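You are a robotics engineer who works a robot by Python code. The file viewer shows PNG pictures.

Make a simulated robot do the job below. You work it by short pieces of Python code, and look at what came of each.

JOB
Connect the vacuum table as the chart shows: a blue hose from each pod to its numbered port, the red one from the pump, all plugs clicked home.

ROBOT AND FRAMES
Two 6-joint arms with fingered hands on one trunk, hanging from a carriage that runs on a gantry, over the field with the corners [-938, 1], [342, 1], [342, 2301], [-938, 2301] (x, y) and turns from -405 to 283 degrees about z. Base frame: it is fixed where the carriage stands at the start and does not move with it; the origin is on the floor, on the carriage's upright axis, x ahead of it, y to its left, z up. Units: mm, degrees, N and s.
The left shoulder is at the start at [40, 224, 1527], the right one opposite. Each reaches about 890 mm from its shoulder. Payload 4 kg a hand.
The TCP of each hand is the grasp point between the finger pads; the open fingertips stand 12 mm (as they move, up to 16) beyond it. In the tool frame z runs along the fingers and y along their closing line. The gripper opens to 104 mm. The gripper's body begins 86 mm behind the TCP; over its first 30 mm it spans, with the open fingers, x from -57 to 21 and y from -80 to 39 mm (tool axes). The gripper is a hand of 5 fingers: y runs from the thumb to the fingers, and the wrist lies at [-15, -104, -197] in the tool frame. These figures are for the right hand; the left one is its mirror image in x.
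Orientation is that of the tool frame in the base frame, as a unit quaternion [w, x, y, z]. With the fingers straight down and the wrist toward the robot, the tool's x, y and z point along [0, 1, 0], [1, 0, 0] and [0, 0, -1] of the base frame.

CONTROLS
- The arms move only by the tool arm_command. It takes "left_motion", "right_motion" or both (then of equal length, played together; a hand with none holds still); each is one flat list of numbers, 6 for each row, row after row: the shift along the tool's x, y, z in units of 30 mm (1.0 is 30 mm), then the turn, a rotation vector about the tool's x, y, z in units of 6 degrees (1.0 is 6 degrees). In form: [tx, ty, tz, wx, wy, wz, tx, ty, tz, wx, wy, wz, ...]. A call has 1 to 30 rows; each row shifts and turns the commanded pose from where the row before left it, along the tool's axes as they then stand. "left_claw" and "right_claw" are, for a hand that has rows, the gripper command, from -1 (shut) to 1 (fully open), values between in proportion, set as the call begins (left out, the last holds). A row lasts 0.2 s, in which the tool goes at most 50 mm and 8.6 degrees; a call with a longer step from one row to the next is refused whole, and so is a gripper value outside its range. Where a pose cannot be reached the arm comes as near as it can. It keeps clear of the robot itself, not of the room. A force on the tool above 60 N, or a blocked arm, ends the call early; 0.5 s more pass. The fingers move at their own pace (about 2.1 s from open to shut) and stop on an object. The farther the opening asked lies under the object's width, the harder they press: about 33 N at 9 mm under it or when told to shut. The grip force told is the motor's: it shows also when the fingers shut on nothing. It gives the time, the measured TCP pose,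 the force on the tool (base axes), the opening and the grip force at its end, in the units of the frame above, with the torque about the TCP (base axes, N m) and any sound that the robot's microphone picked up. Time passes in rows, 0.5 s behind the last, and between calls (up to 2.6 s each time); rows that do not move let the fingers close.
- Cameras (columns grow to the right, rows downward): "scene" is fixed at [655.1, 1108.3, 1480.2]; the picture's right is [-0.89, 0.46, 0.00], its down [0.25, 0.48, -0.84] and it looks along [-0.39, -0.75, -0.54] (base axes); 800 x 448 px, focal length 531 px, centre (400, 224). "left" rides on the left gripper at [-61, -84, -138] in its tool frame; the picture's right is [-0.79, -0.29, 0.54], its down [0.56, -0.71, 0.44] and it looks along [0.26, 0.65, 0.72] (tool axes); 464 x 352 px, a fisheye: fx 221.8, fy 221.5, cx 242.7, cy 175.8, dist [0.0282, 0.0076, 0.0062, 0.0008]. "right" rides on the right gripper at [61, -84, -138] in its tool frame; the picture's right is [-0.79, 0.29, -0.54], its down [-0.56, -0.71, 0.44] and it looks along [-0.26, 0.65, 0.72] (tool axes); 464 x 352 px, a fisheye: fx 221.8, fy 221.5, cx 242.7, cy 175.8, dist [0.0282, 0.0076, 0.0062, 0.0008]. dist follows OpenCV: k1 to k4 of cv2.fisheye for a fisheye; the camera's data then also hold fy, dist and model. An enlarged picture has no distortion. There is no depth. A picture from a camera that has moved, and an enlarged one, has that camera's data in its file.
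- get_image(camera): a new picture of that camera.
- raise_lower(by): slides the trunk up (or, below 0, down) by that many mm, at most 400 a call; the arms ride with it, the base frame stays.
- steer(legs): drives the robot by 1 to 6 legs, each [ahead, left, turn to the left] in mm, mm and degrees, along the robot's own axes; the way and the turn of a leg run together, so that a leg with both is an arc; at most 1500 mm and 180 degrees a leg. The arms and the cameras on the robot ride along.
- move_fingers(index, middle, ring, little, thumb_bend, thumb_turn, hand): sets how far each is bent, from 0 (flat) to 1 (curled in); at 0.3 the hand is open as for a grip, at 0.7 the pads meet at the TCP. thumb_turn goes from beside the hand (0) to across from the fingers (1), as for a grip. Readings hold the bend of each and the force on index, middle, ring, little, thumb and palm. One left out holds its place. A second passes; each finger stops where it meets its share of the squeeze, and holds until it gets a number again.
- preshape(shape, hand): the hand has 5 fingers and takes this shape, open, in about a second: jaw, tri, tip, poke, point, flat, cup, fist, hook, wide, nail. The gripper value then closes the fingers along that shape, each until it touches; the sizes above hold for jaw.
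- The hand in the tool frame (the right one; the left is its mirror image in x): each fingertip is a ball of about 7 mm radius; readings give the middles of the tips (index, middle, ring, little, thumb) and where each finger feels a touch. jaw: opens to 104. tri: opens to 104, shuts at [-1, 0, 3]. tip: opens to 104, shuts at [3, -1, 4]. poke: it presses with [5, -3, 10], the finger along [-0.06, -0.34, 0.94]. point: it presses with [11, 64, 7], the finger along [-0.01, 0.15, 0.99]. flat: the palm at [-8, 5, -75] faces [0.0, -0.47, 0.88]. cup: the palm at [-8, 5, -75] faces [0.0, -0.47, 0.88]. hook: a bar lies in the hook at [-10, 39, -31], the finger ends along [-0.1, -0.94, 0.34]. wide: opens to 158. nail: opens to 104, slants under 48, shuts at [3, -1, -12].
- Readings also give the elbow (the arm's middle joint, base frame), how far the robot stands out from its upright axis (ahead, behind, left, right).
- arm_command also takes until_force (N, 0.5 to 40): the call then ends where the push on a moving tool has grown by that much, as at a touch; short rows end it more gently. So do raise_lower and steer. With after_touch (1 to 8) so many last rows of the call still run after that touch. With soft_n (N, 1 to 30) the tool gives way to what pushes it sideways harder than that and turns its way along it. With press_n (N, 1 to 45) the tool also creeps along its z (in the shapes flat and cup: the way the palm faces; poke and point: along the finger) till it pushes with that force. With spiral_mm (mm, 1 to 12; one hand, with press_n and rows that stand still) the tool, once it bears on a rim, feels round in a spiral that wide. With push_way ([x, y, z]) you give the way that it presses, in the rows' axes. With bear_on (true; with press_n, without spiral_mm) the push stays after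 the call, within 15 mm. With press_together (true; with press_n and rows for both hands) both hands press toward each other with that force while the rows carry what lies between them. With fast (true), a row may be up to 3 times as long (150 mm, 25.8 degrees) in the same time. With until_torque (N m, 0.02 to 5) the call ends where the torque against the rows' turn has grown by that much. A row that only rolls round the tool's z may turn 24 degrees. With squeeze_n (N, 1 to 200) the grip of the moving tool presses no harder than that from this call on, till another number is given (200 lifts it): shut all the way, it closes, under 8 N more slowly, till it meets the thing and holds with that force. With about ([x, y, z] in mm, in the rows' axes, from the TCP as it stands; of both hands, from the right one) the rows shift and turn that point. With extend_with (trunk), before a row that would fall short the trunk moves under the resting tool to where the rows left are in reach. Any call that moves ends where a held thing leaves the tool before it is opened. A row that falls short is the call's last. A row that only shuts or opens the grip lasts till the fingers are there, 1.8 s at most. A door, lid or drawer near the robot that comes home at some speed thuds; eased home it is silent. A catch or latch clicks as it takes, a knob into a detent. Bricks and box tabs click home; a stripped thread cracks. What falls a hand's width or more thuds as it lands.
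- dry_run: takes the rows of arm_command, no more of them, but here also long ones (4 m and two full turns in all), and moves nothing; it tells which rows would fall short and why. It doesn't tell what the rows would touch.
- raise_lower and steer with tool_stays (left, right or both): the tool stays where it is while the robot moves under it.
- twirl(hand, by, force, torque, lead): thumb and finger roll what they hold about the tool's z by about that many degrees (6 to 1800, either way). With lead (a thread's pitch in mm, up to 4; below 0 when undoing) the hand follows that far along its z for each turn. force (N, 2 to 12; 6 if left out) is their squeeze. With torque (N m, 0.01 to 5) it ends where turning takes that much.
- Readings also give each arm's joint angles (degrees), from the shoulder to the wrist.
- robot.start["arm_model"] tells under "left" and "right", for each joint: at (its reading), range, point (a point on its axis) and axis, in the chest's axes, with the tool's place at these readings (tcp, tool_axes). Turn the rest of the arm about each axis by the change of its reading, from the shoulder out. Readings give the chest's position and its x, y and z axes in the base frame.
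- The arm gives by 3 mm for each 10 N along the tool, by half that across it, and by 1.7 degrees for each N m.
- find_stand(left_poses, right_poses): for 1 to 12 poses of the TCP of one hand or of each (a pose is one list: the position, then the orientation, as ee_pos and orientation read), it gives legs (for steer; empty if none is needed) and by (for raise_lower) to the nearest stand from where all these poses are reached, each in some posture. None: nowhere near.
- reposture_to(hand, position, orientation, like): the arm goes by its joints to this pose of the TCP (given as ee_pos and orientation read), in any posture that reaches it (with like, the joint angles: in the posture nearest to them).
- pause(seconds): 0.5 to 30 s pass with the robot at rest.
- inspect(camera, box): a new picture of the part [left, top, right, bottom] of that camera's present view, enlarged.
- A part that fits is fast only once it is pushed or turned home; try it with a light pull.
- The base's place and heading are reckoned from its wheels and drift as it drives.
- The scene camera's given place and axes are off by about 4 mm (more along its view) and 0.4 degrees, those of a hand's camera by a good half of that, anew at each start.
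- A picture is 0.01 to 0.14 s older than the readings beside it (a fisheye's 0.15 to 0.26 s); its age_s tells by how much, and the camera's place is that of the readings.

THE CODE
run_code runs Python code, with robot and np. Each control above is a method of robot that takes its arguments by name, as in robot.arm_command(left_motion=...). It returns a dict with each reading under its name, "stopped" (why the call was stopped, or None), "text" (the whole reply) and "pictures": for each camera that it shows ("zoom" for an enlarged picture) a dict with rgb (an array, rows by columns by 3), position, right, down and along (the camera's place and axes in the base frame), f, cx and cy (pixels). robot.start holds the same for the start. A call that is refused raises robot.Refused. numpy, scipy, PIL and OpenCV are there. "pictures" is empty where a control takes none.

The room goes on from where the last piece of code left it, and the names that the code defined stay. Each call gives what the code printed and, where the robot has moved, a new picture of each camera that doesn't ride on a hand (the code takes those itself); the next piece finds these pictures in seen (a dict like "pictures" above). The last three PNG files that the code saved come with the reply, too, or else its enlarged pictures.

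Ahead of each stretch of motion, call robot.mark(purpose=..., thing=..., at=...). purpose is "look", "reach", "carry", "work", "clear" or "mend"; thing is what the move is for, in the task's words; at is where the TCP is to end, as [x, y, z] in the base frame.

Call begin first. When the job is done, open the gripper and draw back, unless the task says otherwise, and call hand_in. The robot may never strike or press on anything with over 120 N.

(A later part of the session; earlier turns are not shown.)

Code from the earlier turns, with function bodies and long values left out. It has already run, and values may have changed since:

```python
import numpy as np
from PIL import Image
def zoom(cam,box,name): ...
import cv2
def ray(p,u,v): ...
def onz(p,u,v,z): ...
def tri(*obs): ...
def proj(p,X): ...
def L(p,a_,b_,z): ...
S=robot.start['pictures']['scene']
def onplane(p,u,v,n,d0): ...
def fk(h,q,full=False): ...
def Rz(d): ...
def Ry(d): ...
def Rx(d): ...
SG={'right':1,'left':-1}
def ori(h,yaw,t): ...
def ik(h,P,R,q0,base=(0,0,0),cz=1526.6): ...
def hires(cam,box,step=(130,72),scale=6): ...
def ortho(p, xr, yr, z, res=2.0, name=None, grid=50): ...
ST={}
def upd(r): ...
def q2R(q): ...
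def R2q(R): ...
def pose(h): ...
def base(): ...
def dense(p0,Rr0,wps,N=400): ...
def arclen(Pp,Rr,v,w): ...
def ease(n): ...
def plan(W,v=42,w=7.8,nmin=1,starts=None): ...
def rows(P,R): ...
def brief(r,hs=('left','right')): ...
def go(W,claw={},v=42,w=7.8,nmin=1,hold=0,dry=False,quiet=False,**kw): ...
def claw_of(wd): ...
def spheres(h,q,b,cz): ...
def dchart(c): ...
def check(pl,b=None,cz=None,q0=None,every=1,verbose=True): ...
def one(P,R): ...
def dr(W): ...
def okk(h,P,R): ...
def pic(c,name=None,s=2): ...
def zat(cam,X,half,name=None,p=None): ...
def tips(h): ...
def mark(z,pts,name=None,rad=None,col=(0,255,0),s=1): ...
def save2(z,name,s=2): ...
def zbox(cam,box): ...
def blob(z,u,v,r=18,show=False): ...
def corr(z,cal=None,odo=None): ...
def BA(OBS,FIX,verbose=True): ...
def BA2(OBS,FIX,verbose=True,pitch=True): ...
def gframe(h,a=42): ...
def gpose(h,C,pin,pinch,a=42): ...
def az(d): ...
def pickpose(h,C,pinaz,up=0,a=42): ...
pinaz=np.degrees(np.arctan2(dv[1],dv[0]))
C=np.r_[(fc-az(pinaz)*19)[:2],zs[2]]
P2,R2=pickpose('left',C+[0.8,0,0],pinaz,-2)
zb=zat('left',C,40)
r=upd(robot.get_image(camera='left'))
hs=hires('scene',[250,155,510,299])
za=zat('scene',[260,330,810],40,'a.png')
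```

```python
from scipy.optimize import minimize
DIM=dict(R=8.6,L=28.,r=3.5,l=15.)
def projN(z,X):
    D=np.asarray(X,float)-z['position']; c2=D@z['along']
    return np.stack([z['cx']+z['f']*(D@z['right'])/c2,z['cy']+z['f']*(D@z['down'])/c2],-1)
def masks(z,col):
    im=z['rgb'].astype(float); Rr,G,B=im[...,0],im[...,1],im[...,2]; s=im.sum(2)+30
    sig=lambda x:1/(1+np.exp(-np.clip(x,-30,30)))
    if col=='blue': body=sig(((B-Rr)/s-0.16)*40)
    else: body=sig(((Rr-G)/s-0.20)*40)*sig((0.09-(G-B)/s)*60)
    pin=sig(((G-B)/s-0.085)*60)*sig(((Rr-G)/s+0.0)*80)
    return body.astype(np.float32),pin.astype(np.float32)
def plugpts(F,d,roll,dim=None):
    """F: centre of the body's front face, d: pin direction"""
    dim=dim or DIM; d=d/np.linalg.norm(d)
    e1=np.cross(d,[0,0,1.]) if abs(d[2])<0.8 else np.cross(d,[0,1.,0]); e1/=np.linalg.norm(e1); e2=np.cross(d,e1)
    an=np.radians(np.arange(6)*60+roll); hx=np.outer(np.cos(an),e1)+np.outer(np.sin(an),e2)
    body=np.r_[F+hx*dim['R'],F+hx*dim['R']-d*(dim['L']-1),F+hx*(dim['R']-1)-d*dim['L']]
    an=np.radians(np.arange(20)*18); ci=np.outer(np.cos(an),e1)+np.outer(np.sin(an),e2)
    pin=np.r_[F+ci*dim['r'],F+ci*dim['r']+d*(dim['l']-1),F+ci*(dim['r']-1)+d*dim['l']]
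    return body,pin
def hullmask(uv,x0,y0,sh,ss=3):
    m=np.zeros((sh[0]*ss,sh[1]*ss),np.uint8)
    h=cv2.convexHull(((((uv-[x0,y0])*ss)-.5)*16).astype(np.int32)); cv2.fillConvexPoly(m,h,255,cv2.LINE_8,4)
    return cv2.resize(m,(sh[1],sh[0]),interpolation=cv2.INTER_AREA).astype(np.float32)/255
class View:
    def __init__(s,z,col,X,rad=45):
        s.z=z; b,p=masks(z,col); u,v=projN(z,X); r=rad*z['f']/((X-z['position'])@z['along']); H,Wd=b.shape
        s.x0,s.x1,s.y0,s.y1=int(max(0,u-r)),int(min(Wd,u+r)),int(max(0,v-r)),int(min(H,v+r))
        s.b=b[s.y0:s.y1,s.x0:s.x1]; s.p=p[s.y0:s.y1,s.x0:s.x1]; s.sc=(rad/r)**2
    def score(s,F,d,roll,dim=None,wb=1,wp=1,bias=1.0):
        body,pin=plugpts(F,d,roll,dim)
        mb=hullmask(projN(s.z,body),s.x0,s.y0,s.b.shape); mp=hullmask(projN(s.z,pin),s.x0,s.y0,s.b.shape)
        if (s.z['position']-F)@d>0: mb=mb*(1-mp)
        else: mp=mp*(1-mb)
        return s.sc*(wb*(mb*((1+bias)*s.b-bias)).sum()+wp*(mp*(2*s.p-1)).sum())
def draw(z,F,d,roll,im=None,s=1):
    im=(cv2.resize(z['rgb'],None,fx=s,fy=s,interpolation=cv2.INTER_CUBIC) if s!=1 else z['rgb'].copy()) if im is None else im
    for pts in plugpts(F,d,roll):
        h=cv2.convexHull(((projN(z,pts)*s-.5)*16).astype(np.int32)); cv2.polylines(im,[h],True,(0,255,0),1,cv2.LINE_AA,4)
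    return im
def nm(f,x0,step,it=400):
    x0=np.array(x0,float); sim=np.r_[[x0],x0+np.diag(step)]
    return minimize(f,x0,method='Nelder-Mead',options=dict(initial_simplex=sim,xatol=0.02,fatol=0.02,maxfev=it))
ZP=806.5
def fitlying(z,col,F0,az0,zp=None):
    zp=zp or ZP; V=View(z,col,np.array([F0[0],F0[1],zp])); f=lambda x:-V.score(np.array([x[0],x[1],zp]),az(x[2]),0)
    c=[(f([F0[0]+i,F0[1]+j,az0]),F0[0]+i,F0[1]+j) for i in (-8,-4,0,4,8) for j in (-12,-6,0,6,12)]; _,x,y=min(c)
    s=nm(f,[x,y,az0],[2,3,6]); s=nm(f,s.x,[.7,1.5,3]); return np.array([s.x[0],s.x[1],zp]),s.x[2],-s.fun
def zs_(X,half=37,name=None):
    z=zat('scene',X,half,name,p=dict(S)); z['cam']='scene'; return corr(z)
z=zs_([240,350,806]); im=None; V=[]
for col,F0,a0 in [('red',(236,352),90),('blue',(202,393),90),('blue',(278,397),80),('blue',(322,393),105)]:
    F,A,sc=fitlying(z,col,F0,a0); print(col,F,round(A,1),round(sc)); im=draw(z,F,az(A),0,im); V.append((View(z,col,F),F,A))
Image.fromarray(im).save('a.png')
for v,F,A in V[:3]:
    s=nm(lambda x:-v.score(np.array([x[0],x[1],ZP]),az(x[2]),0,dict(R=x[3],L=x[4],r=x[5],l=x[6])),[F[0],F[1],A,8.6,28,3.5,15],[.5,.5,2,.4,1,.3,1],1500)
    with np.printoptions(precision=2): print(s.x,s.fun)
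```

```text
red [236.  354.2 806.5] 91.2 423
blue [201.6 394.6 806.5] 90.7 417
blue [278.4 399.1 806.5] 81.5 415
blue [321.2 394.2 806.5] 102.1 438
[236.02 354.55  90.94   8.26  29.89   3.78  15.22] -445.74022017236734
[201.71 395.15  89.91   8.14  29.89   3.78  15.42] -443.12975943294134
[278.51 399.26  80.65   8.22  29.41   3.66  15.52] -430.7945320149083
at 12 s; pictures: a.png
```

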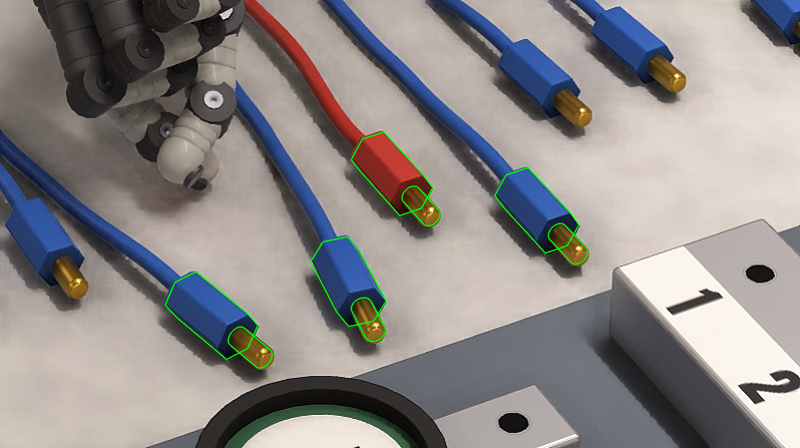

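```python
DIM.update(R=8.15,L=29.8,r=3.6,l=15.2)
FR,AR,_=fitlying(z,'red',(236,354),91)
C=FR-az(AR)*18; print(C,AR)
SKEW={'left':0.,'right':0.}
GC={'left':np.array([-6.5,-0.5,4.0]),'right':np.array([6.5,-0.5,4.0])}
GY={'left':np.array([0,1,0.03]),'right':np.array([0,1,0.03])}
def gframe(h,a=42):
    s=SG[h]; gy=GY[h]/np.linalg.norm(GY[h])
    d=np.array([-s*np.sin(np.radians(a)),0,np.cos(np.radians(a))]); d-=gy*(d@gy); d/=np.linalg.norm(d)
    return GC[h],np.array([np.cross(gy,d),gy,d]).T
robot.mark(purpose='mend',thing='red hose, near plug',at=[float(x) for x in C])
p0,r0=pose('left'); P1,R1=pickpose('left',C,AR,22)
W={'left':[(p0+[-8,3,22],r0),(P1,R1)]}; check(plan(W)); print(dr(W))
r=go(W,claw={'left':claw_of(30)},v=25,w=5,hold=1)
print(ST['left_bend'],ST['left_fingertips'])
r=upd(robot.move_fingers(thumb_turn=0.92,hand='left')); brief(r,['left'])
print(ST['left_bend'],ST['left_fingertips'])
za=zs_(C+[0,0,15],26); mark(za,tips('left')[[0,4]],'a.png',7)
zb=zat('left',C+[0,0,15],45); save2(zb,'b.png')
```

```text
[236.3 336.6 806.5] 91.01214946524817
left ikerr 0.0 chart (53, 'elbow', 4) qend [ -26.   -0.    0.   64. -106.  -38.   76.] maxdq 7.0 j2min -2.0 j6 -47.0 -38.0
(2, ['every row is in reach'])
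6 rows, t 13.6
left pos [235.4, 337.3, 835.1] F [-1.6, 0.4, 0.5] M [0.02, 0.0, 0.02] w 29.3 g 0.1
[0.59, 0.93, 0.95, 0.96, 0.59, 1.0] [[-6.6, 20.9, 4.3], [10.3, -3.8, -46.8], [25.7, -7.2, -55.2], [42.4, -9.8, -61.9], [-0.6, -22.9, 3.9]]
left pos [235.7, 337.2, 835.1] F [-0.2, 0.7, -0.7] M [0.01, -0.01, -0.02] w 30.2 g 0.1
[0.59, 0.93, 0.95, 0.96, 0.58, 0.93] [[-6.6, 20.9, 4.3], [10.3, -3.8, -46.8], [25.7, -7.2, -55.2], [42.4, -9.8, -61.9], [-10.6, -23.9, 3.5]]
at 14 s; pictures: scene, a.png, b.png
```

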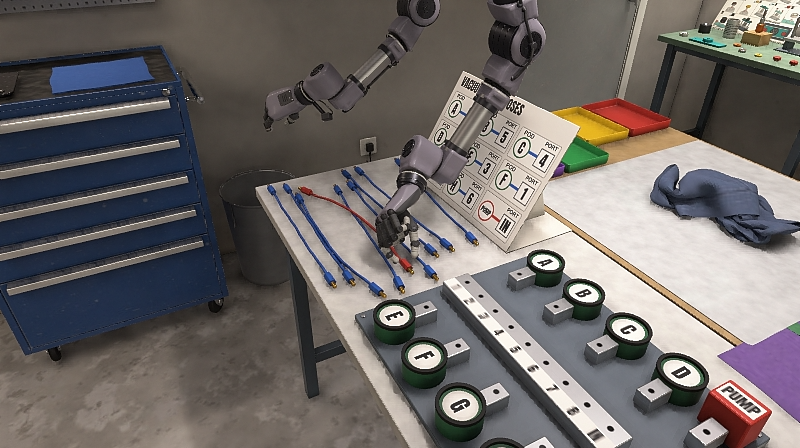

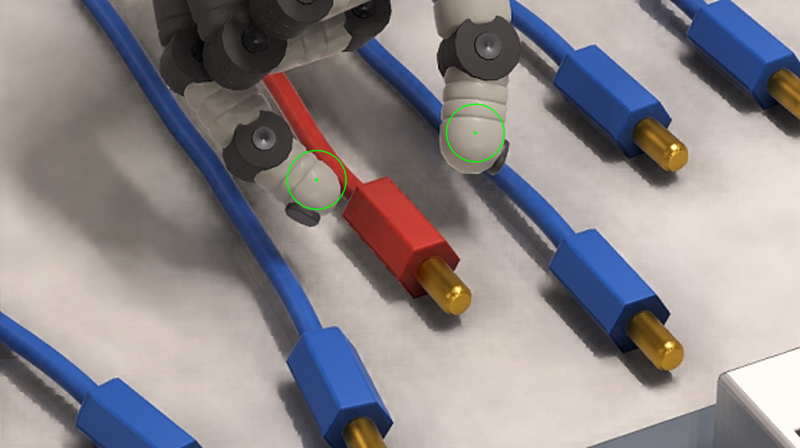

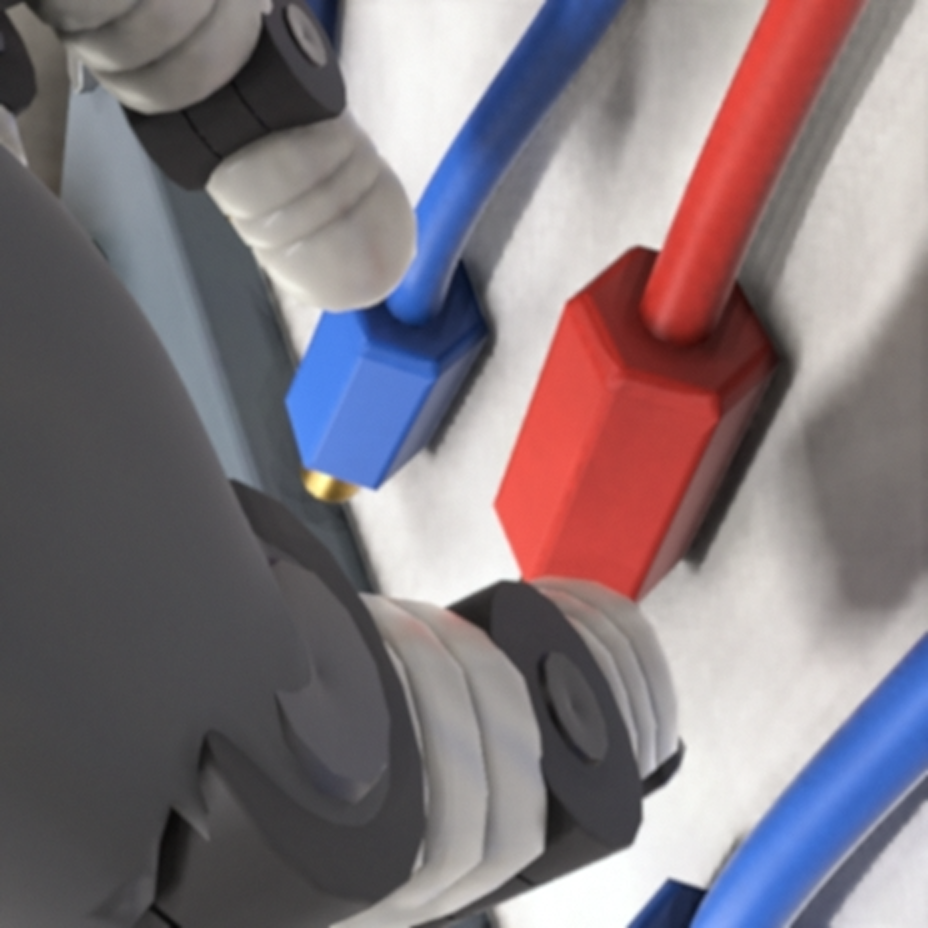

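```python
r=upd(robot.move_fingers(index=0.6,thumb_bend=0.6,thumb_turn=0.955,hand='left'))
print(ST['left_bend'],ST['left_fingertips'],ST['left_gripper_width'])
P2,R2=pickpose('left',C,AR,6); P3,R3=pickpose('left',C,AR,-2)
r=go({'left':[(P2,R2)]},v=10,squeeze_n=8)
r=go({'left':[(P3,R3)]},v=2,until_force=3.0)
print(tips('left')[[0,4]],ST['left_finger forces'],ST['left_fingertips'],r.get('left_touch'))
za=zs_(C,26); mark(za,tips('left')[[0,4]],'a.png',7)
zb=zat('left',C,40); save2(zb,'b.png')
```

```text
[0.6, 0.93, 0.95, 0.96, 0.59, 0.97] [[-7.3, 19.5, 3.1], [10.3, -3.8, -46.8], [25.7, -7.2, -55.2], [42.4, -9.8, -61.9], [-5.5, -22.8, 3.2]] 26.8
2 rows, t 16.2
left pos [236.8, 337.4, 820.5] F [0.8, -0.4, 0.1] M [0.0, 0.03, 0.03] w 26.8 g 0.1
6 rows, t 17.6
STOPPED: stopped in row 5 (left hand): the force on the tool changed by as much as was asked; the commanded pose now lies on the row's line, as far along as the tool got
left pos [235.8, 337.8, 816.4] F [-0.1, -1.0, 1.0] M [-0.01, 0.05, -0.02] w 26.7 g 0.7
[[255.4 335.1 809.3]
 [213.1 336.6 809.7]] [0.0, 0.1, 0.0, 0.0, 1.3, 0.0] [[-7.3, 19.5, 3.1], [10.3, -3.8, -46.8], [25.7, -7.2, -55.2], [42.4, -9.8, -61.9], [-5.5, -22.8, 3.2]] [None, None, None, None, [-10.0, -25.4, 12.6]]
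at 18 s; pictures: scene, a.png, b.png
```

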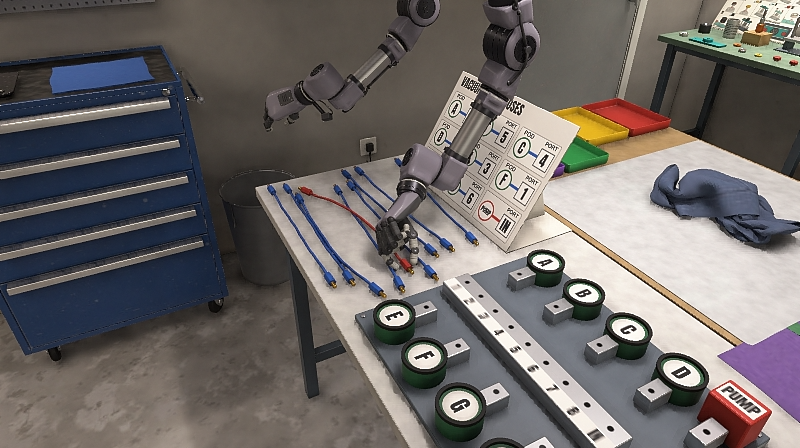

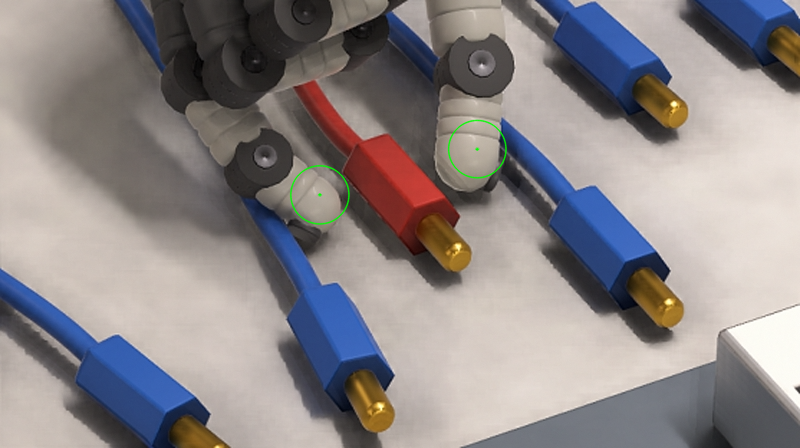

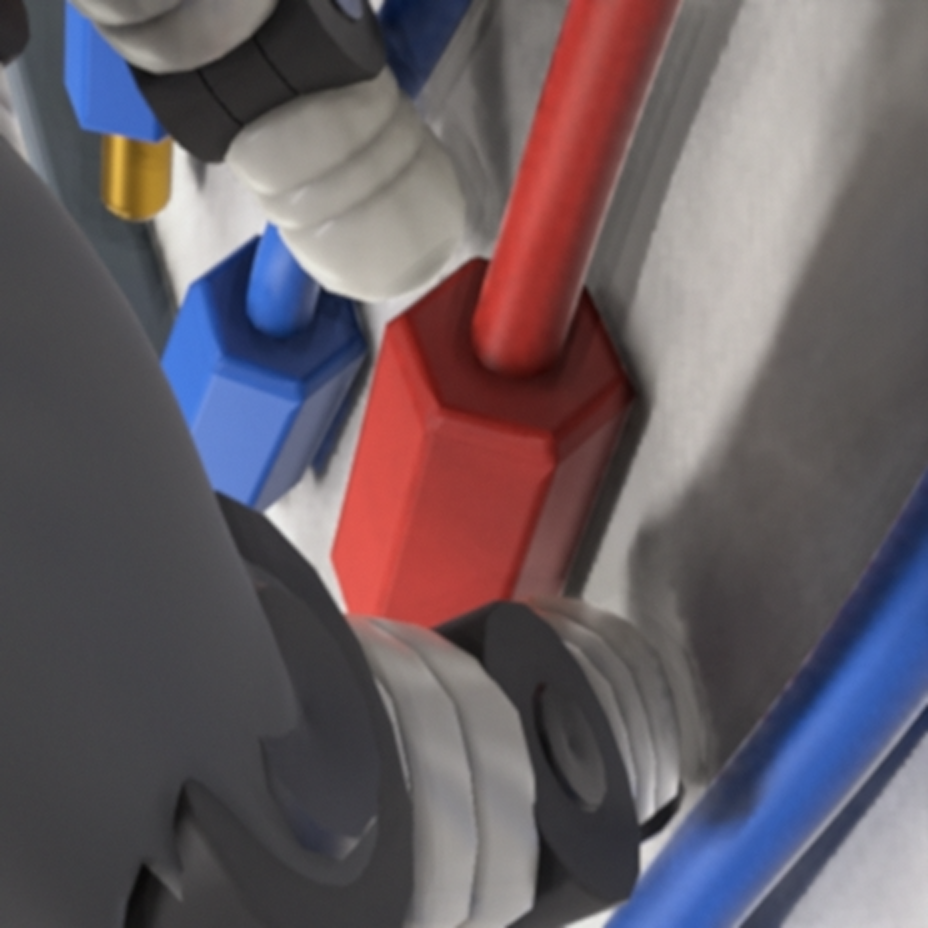

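```python
def fing(h,r=None):
    print(h,'bend',ST[h+'_bend'],'ff',ST[h+'_finger forces'],'tips',ST[h+'_fingertips'][0],ST[h+'_fingertips'][4],'touch',(r or {}).get(h+'_touch'))
r=upd(robot.move_fingers(index=0.7,thumb_bend=0.7,hand='left')); brief(r,['left']); fing('left',r)
za=zs_(C,26); mark(za,tips('left')[[0,4]],'a.png',7)
zb=zat('left',C,40); save2(zb,'b.png')
```

```text
left pos [235.7, 337.8, 816.0] F [-0.4, 0.1, -0.2] M [0.02, -0.04, 0.02] w 18.7 g 0.1
left bend [0.65, 0.93, 0.95, 0.96, 0.64, 0.98] ff [0.0, 0.1, 0.0, 0.0, 0.0, 0.0] tips [-8.0, 14.4, 4.0] [-4.7, -19.1, 3.5] touch None
at 19 s; pictures: scene, a.png, b.png
```

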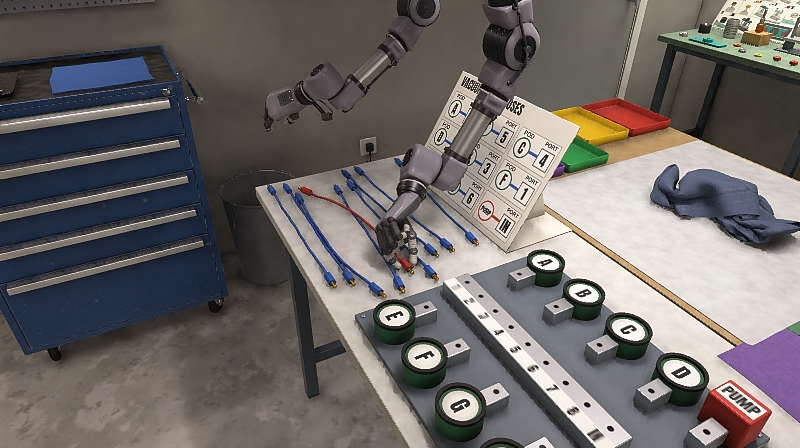

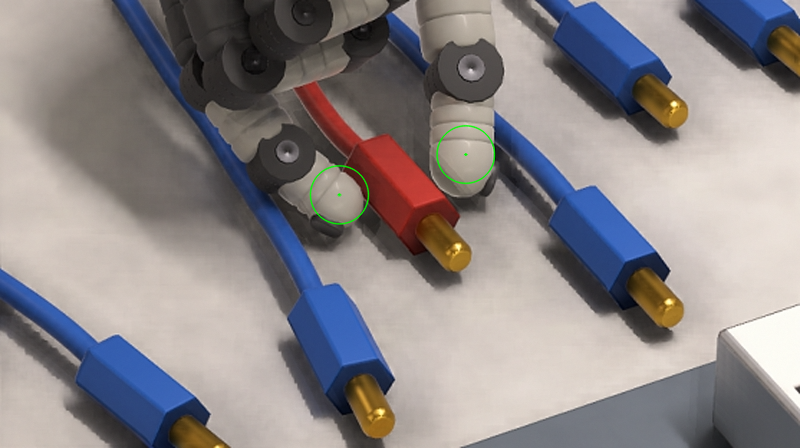

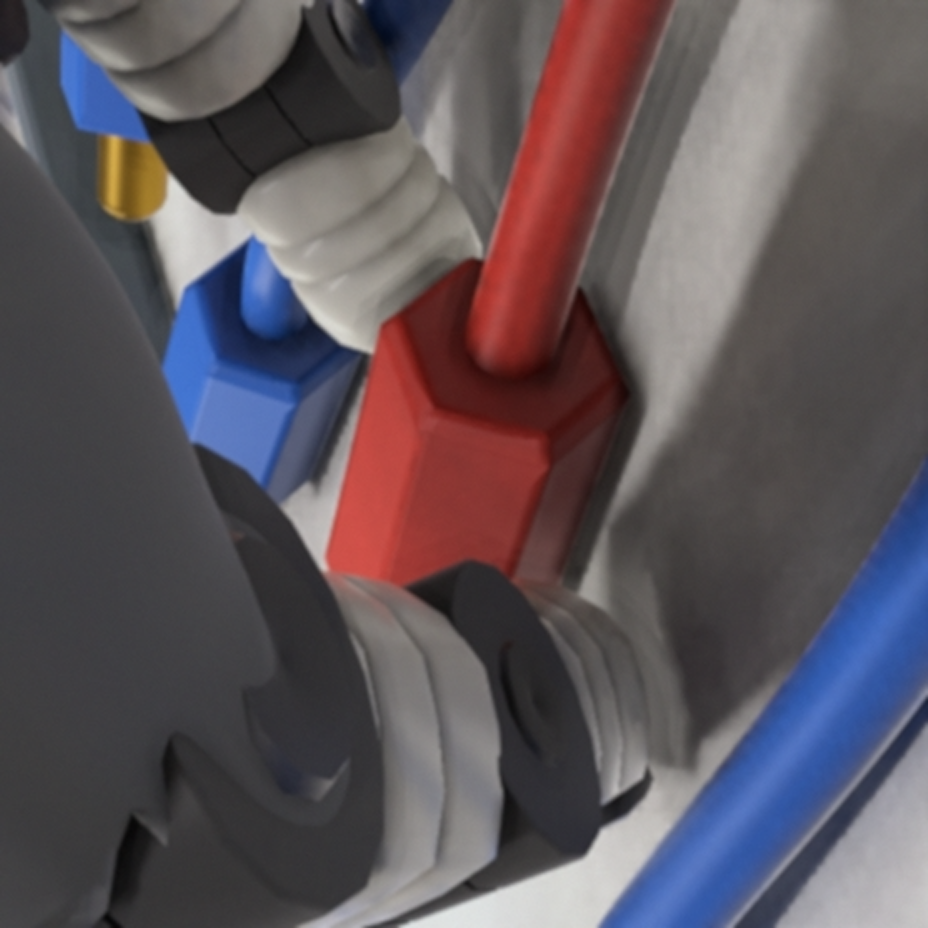

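```python
r=upd(robot.pause(seconds=0.8)); brief(r,['left']); fing('left',r)
za=zs_(C,26); mark(za,tips('left')[[0,4]],'a.png',7)
zb=zat('left',C,40); save2(zb,'b.png')
```

```text
left pos [235.9, 337.8, 816.1] F [0.6, -0.5, 0.3] M [0.0, 0.02, 0.0] w 15.5 g 0.7
left bend [0.67, 0.93, 0.95, 0.96, 0.65, 0.98] ff [0.6, 0.1, 0.0, 0.1, 0.3, 0.0] tips [-5.8, 9.8, 4.0] [-4.1, -20.5, 4.0] touch [[-7.6, 3.8, 4.6], None, None, None, [-5.8, -13.2, 5.7]]
at 20 s; pictures: scene, a.png, b.png
```

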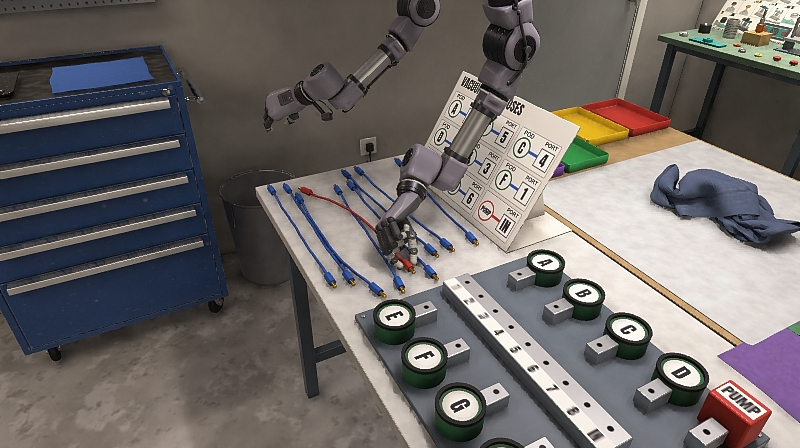

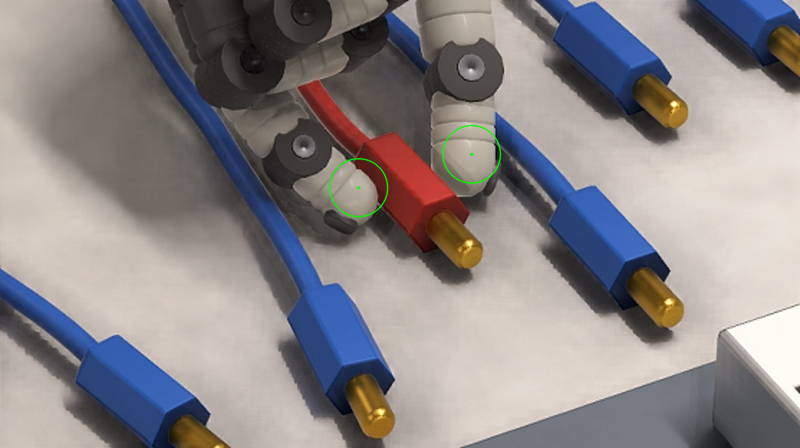

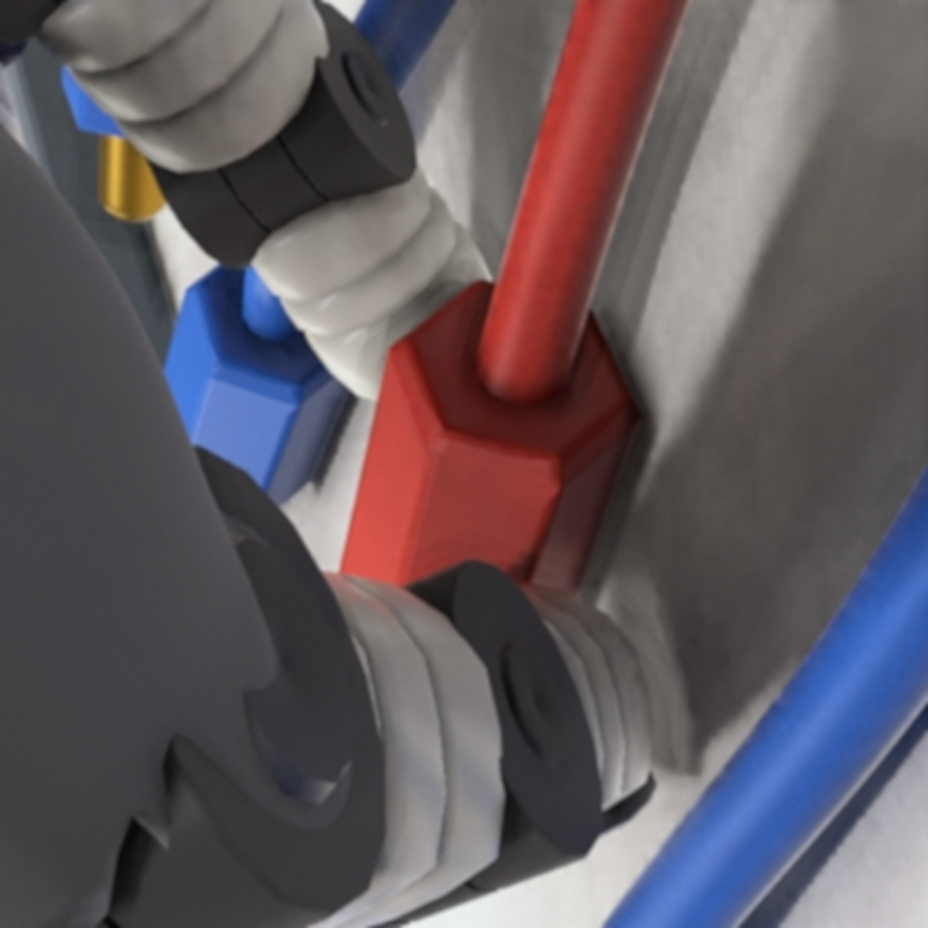

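```python
r=upd(robot.pause(seconds=1.0)); brief(r,['left']); fing('left',r)
za=zs_(C,26); mark(za,tips('left')[[0,4]],'a.png',7)
zb=zat('left',C,40); save2(zb,'b.png')
```

```text
left pos [235.5, 337.7, 816.3] F [-1.0, -0.6, 1.6] M [-0.03, 0.04, 0.06] w 14.4 g 0.8
left bend [0.68, 0.93, 0.95, 0.96, 0.69, 0.98] ff [0.9, 0.1, 0.0, 0.0, 2.0, 0.0] tips [-5.8, 9.4, 4.5] [-3.7, -20.2, 5.9] touch [[-6.4, 3.3, 5.4], None, None, None, [-6.2, -18.8, 9.1]]
at 21 s; pictures: scene, a.png, b.png
```

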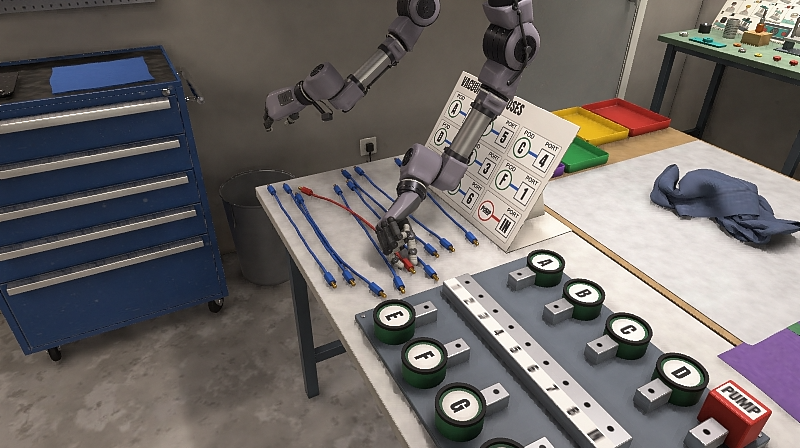

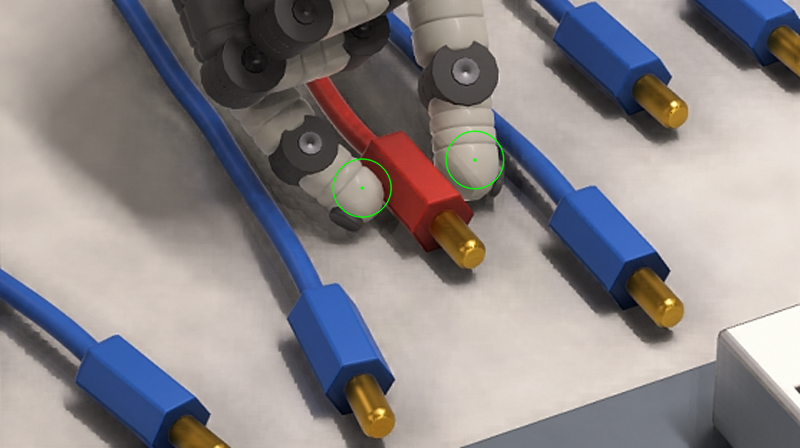

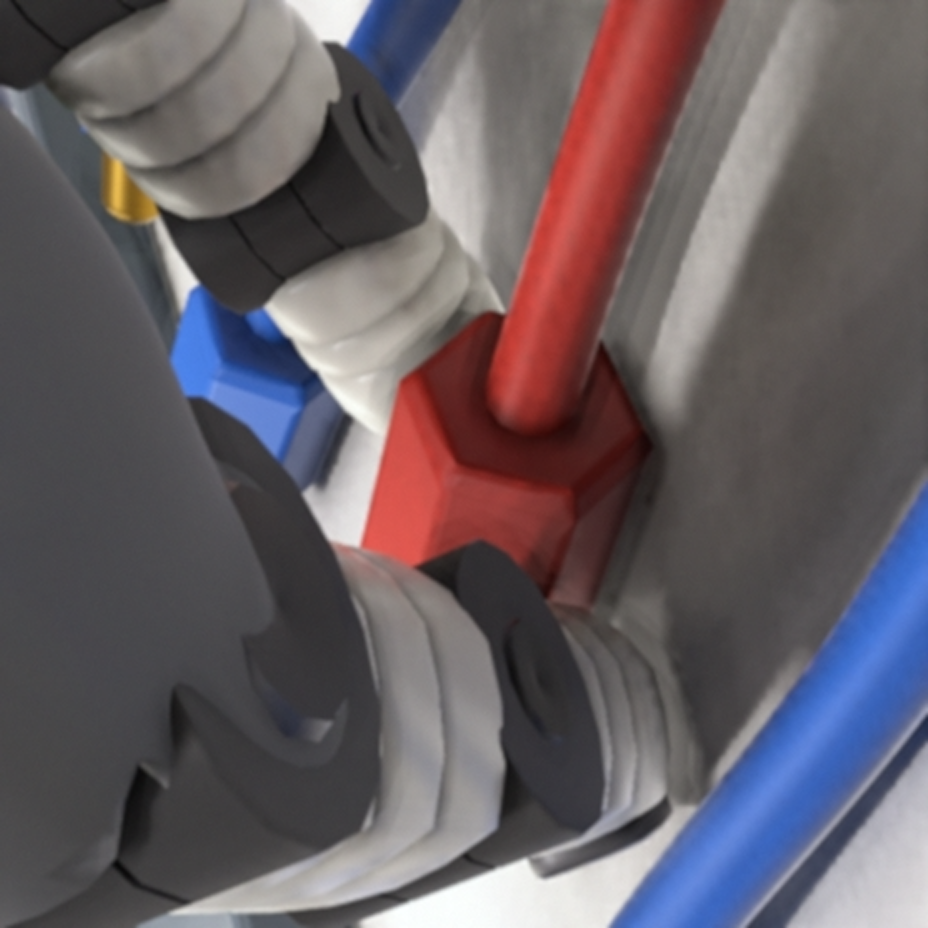

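```python
r=upd(robot.move_fingers(index=0.85,thumb_bend=0.85,hand='left')); brief(r,['left']); fing('left',r)
za=zs_(C,26); mark(za,tips('left')[[0,4]],'a.png',7)
zb=zat('left',C,40); save2(zb,'b.png')
```

```text
left pos [235.9, 337.8, 816.4] F [-0.1, -0.2, 0.7] M [0.0, 0.01, 0.03] w 12.2 g 5.3
left bend [0.68, 0.93, 0.95, 0.96, 0.69, 0.98] ff [4.7, 0.0, 0.0, 0.1, 5.7, 0.0] tips [-6.2, 10.2, 4.0] [-5.0, -17.3, 4.8] touch [[-6.5, 5.4, 5.0], None, None, None, [-5.8, -13.1, 6.3]]
at 22 s; pictures: scene, a.png, b.png
```

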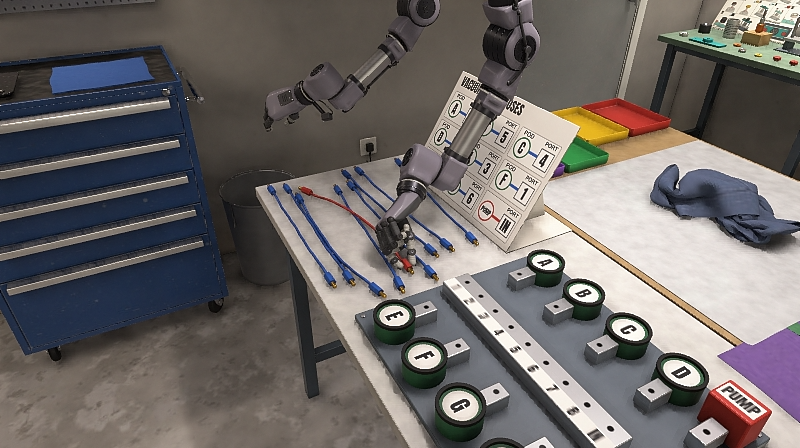

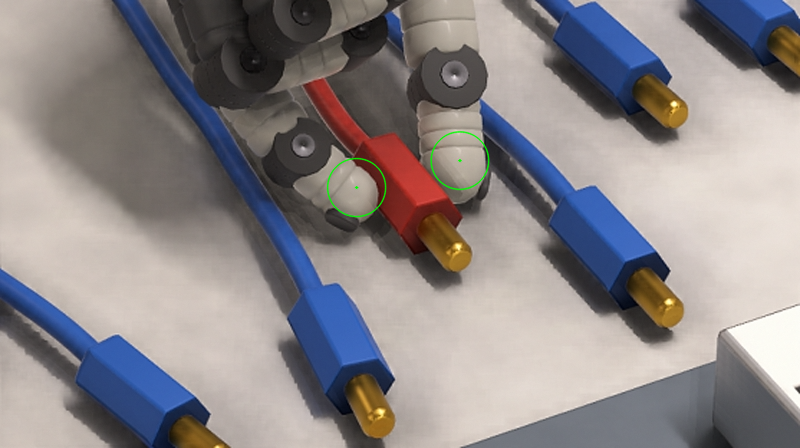

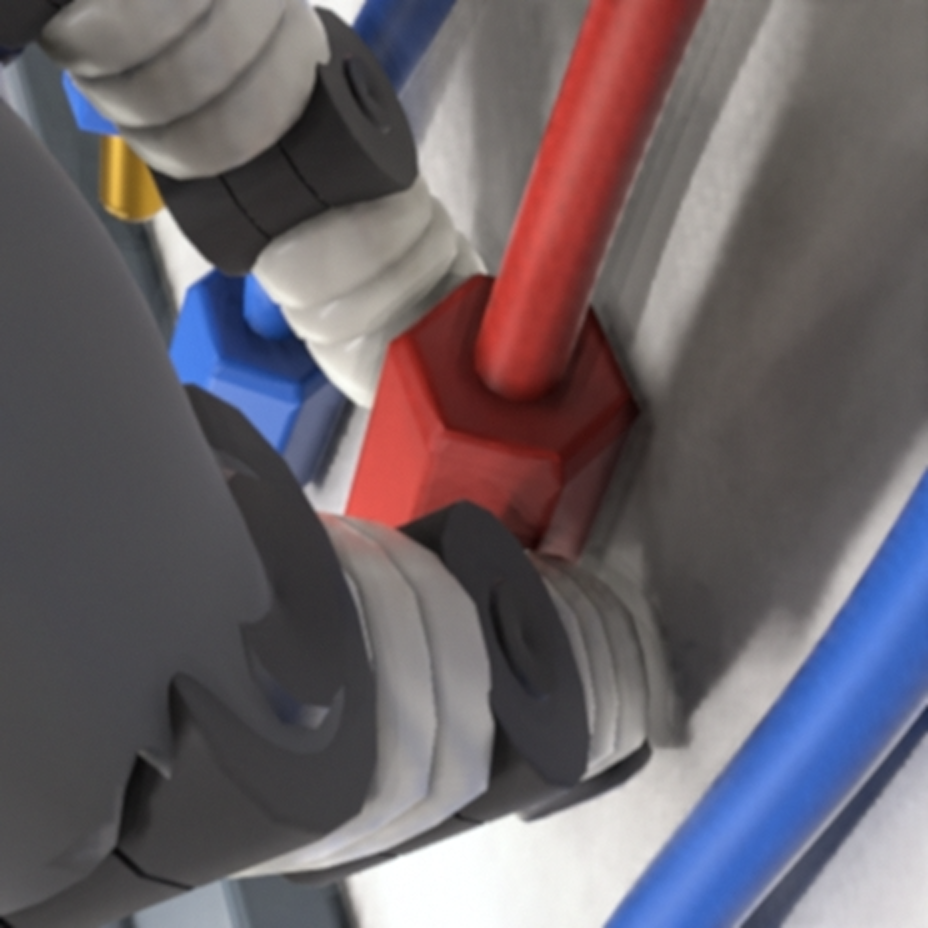

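```python
robot.mark(purpose='carry',thing='red hose',at=[236,337,845])
p0,r0=pose('left')
r=go({'left':[(p0+[0,0,28],r0)]},v=9,hold=1); fing('left',r)
za=zs_(C+[0,0,25],30,'a.png')
zb=zat('left',C+[0,0,28],40); save2(zb,'b.png')
```

```text
6 rows, t 22.9
left pos [236.0, 336.7, 843.8] F [-0.6, -1.2, 0.0] M [0.0, -0.01, 0.02] w 11.8 g 4.4
left bend [0.68, 0.93, 0.95, 0.96, 0.7, 0.98] ff [4.4, 0.0, 0.0, 0.1, 4.2, 0.2] tips [-6.2, 10.2, 4.0] [-5.5, -16.7, 5.0] touch [[-7.4, 5.0, 5.0], None, None, None, [-7.4, -10.7, 6.6]]
at 23 s; pictures: scene, a.png, b.png
```

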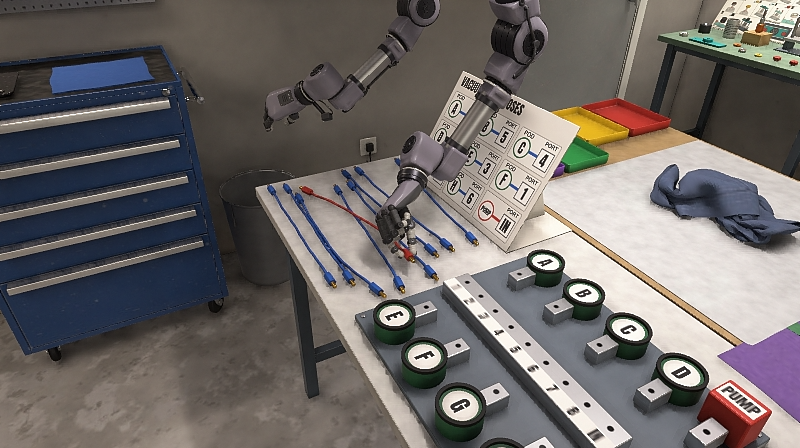

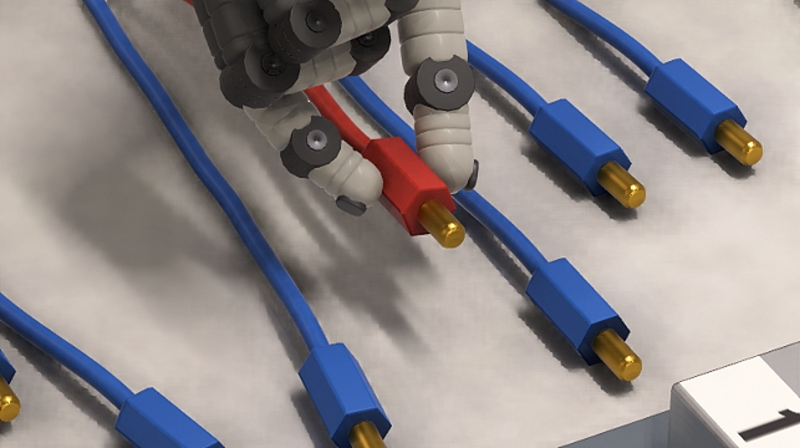

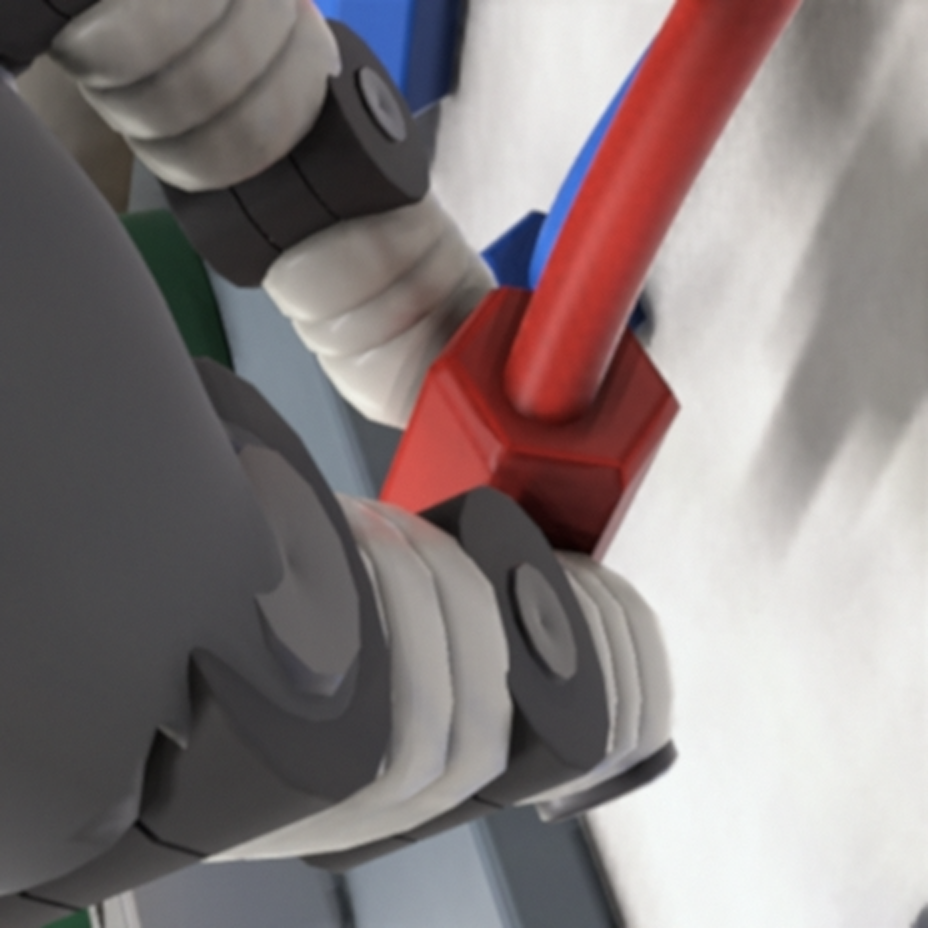

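```python
r=upd(robot.arm_command(left_motion=[0.]*6*4,squeeze_n=18)); brief(r,['left']); fing('left',r)
za=zs_(C+[0,0,25],30,'a.png')
zb=zat('left',C+[0,0,28],40); save2(zb,'b.png')
```

```text
left pos [236.4, 336.9, 843.8] F [-0.3, 0.5, -0.7] M [-0.02, 0.0, 0.02] w 11.2 g 3.9
left bend [0.68, 0.93, 0.95, 0.96, 0.7, 0.98] ff [4.0, 0.1, 0.0, 0.0, 4.0, 0.1] tips [-6.2, 10.2, 4.0] [-5.1, -16.7, 6.1] touch [[-7.5, 4.3, 4.8], None, None, None, [-6.6, -11.4, 7.0]]
at 24 s; pictures: scene, a.png, b.png
```

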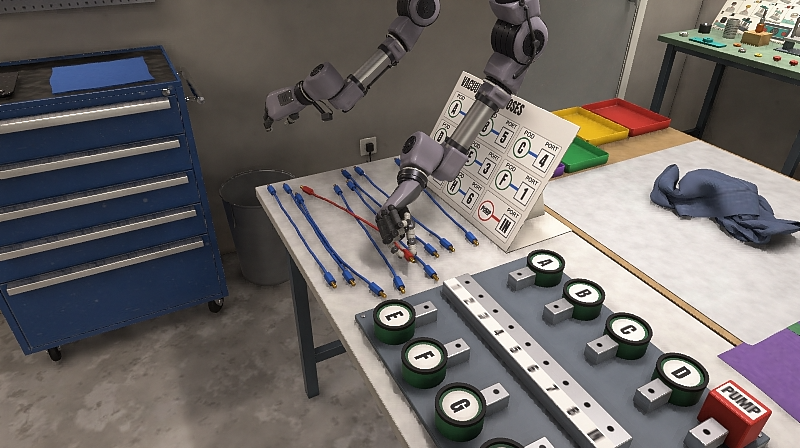

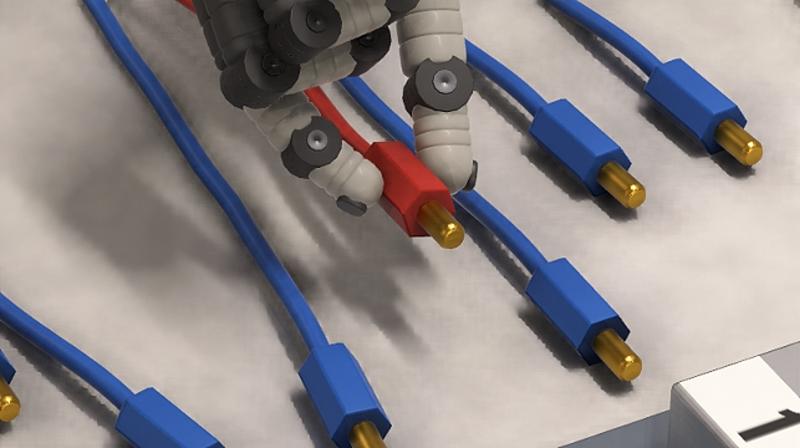

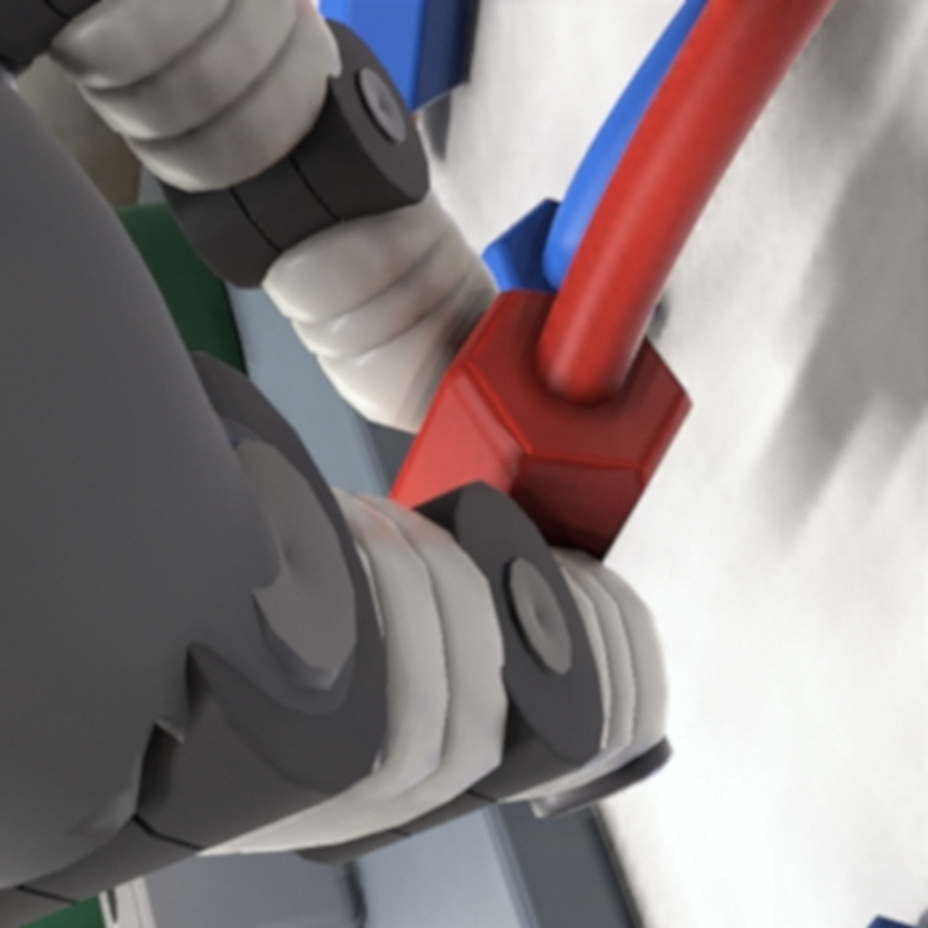

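```python
r=upd(robot.move_fingers(index=0.85,thumb_bend=0.85,hand='left')); brief(r,['left']); fing('left',r)
zb=zat('left',C+[0,0,28],40); save2(zb,'b.png')
r=upd(robot.pause(seconds=1.5)); brief(r,['left']); fing('left',r)
za=zs_(C+[0,0,25],30,'a.png')
zb=zat('left',C+[0,0,28],40); save2(zb,'c.png')
```

```text
left pos [236.3, 336.9, 843.8] F [-1.0, -0.9, 0.1] M [0.0, -0.01, 0.0] w 0.0 g 0.1
left bend [0.7, 0.93, 0.95, 0.96, 0.72, 0.99] ff [0.1, 0.1, 0.0, 0.0, 0.0, 0.1] tips [-6.2, 8.6, 2.7] [-5.7, -1.6, 2.9] touch None
left pos [236.3, 336.9, 843.8] F [-0.2, -1.2, 0.7] M [-0.01, 0.01, 0.01] w 0.0 g 0.0
left bend [0.7, 0.93, 0.95, 0.96, 0.72, 0.99] ff [0.0, 0.0, 0.0, 0.0, 0.0, 0.0] tips [-6.2, 8.6, 2.7] [-5.7, -1.6, 2.9] touch None
at 26 s; pictures: scene, b.png, a.png, c.png
```

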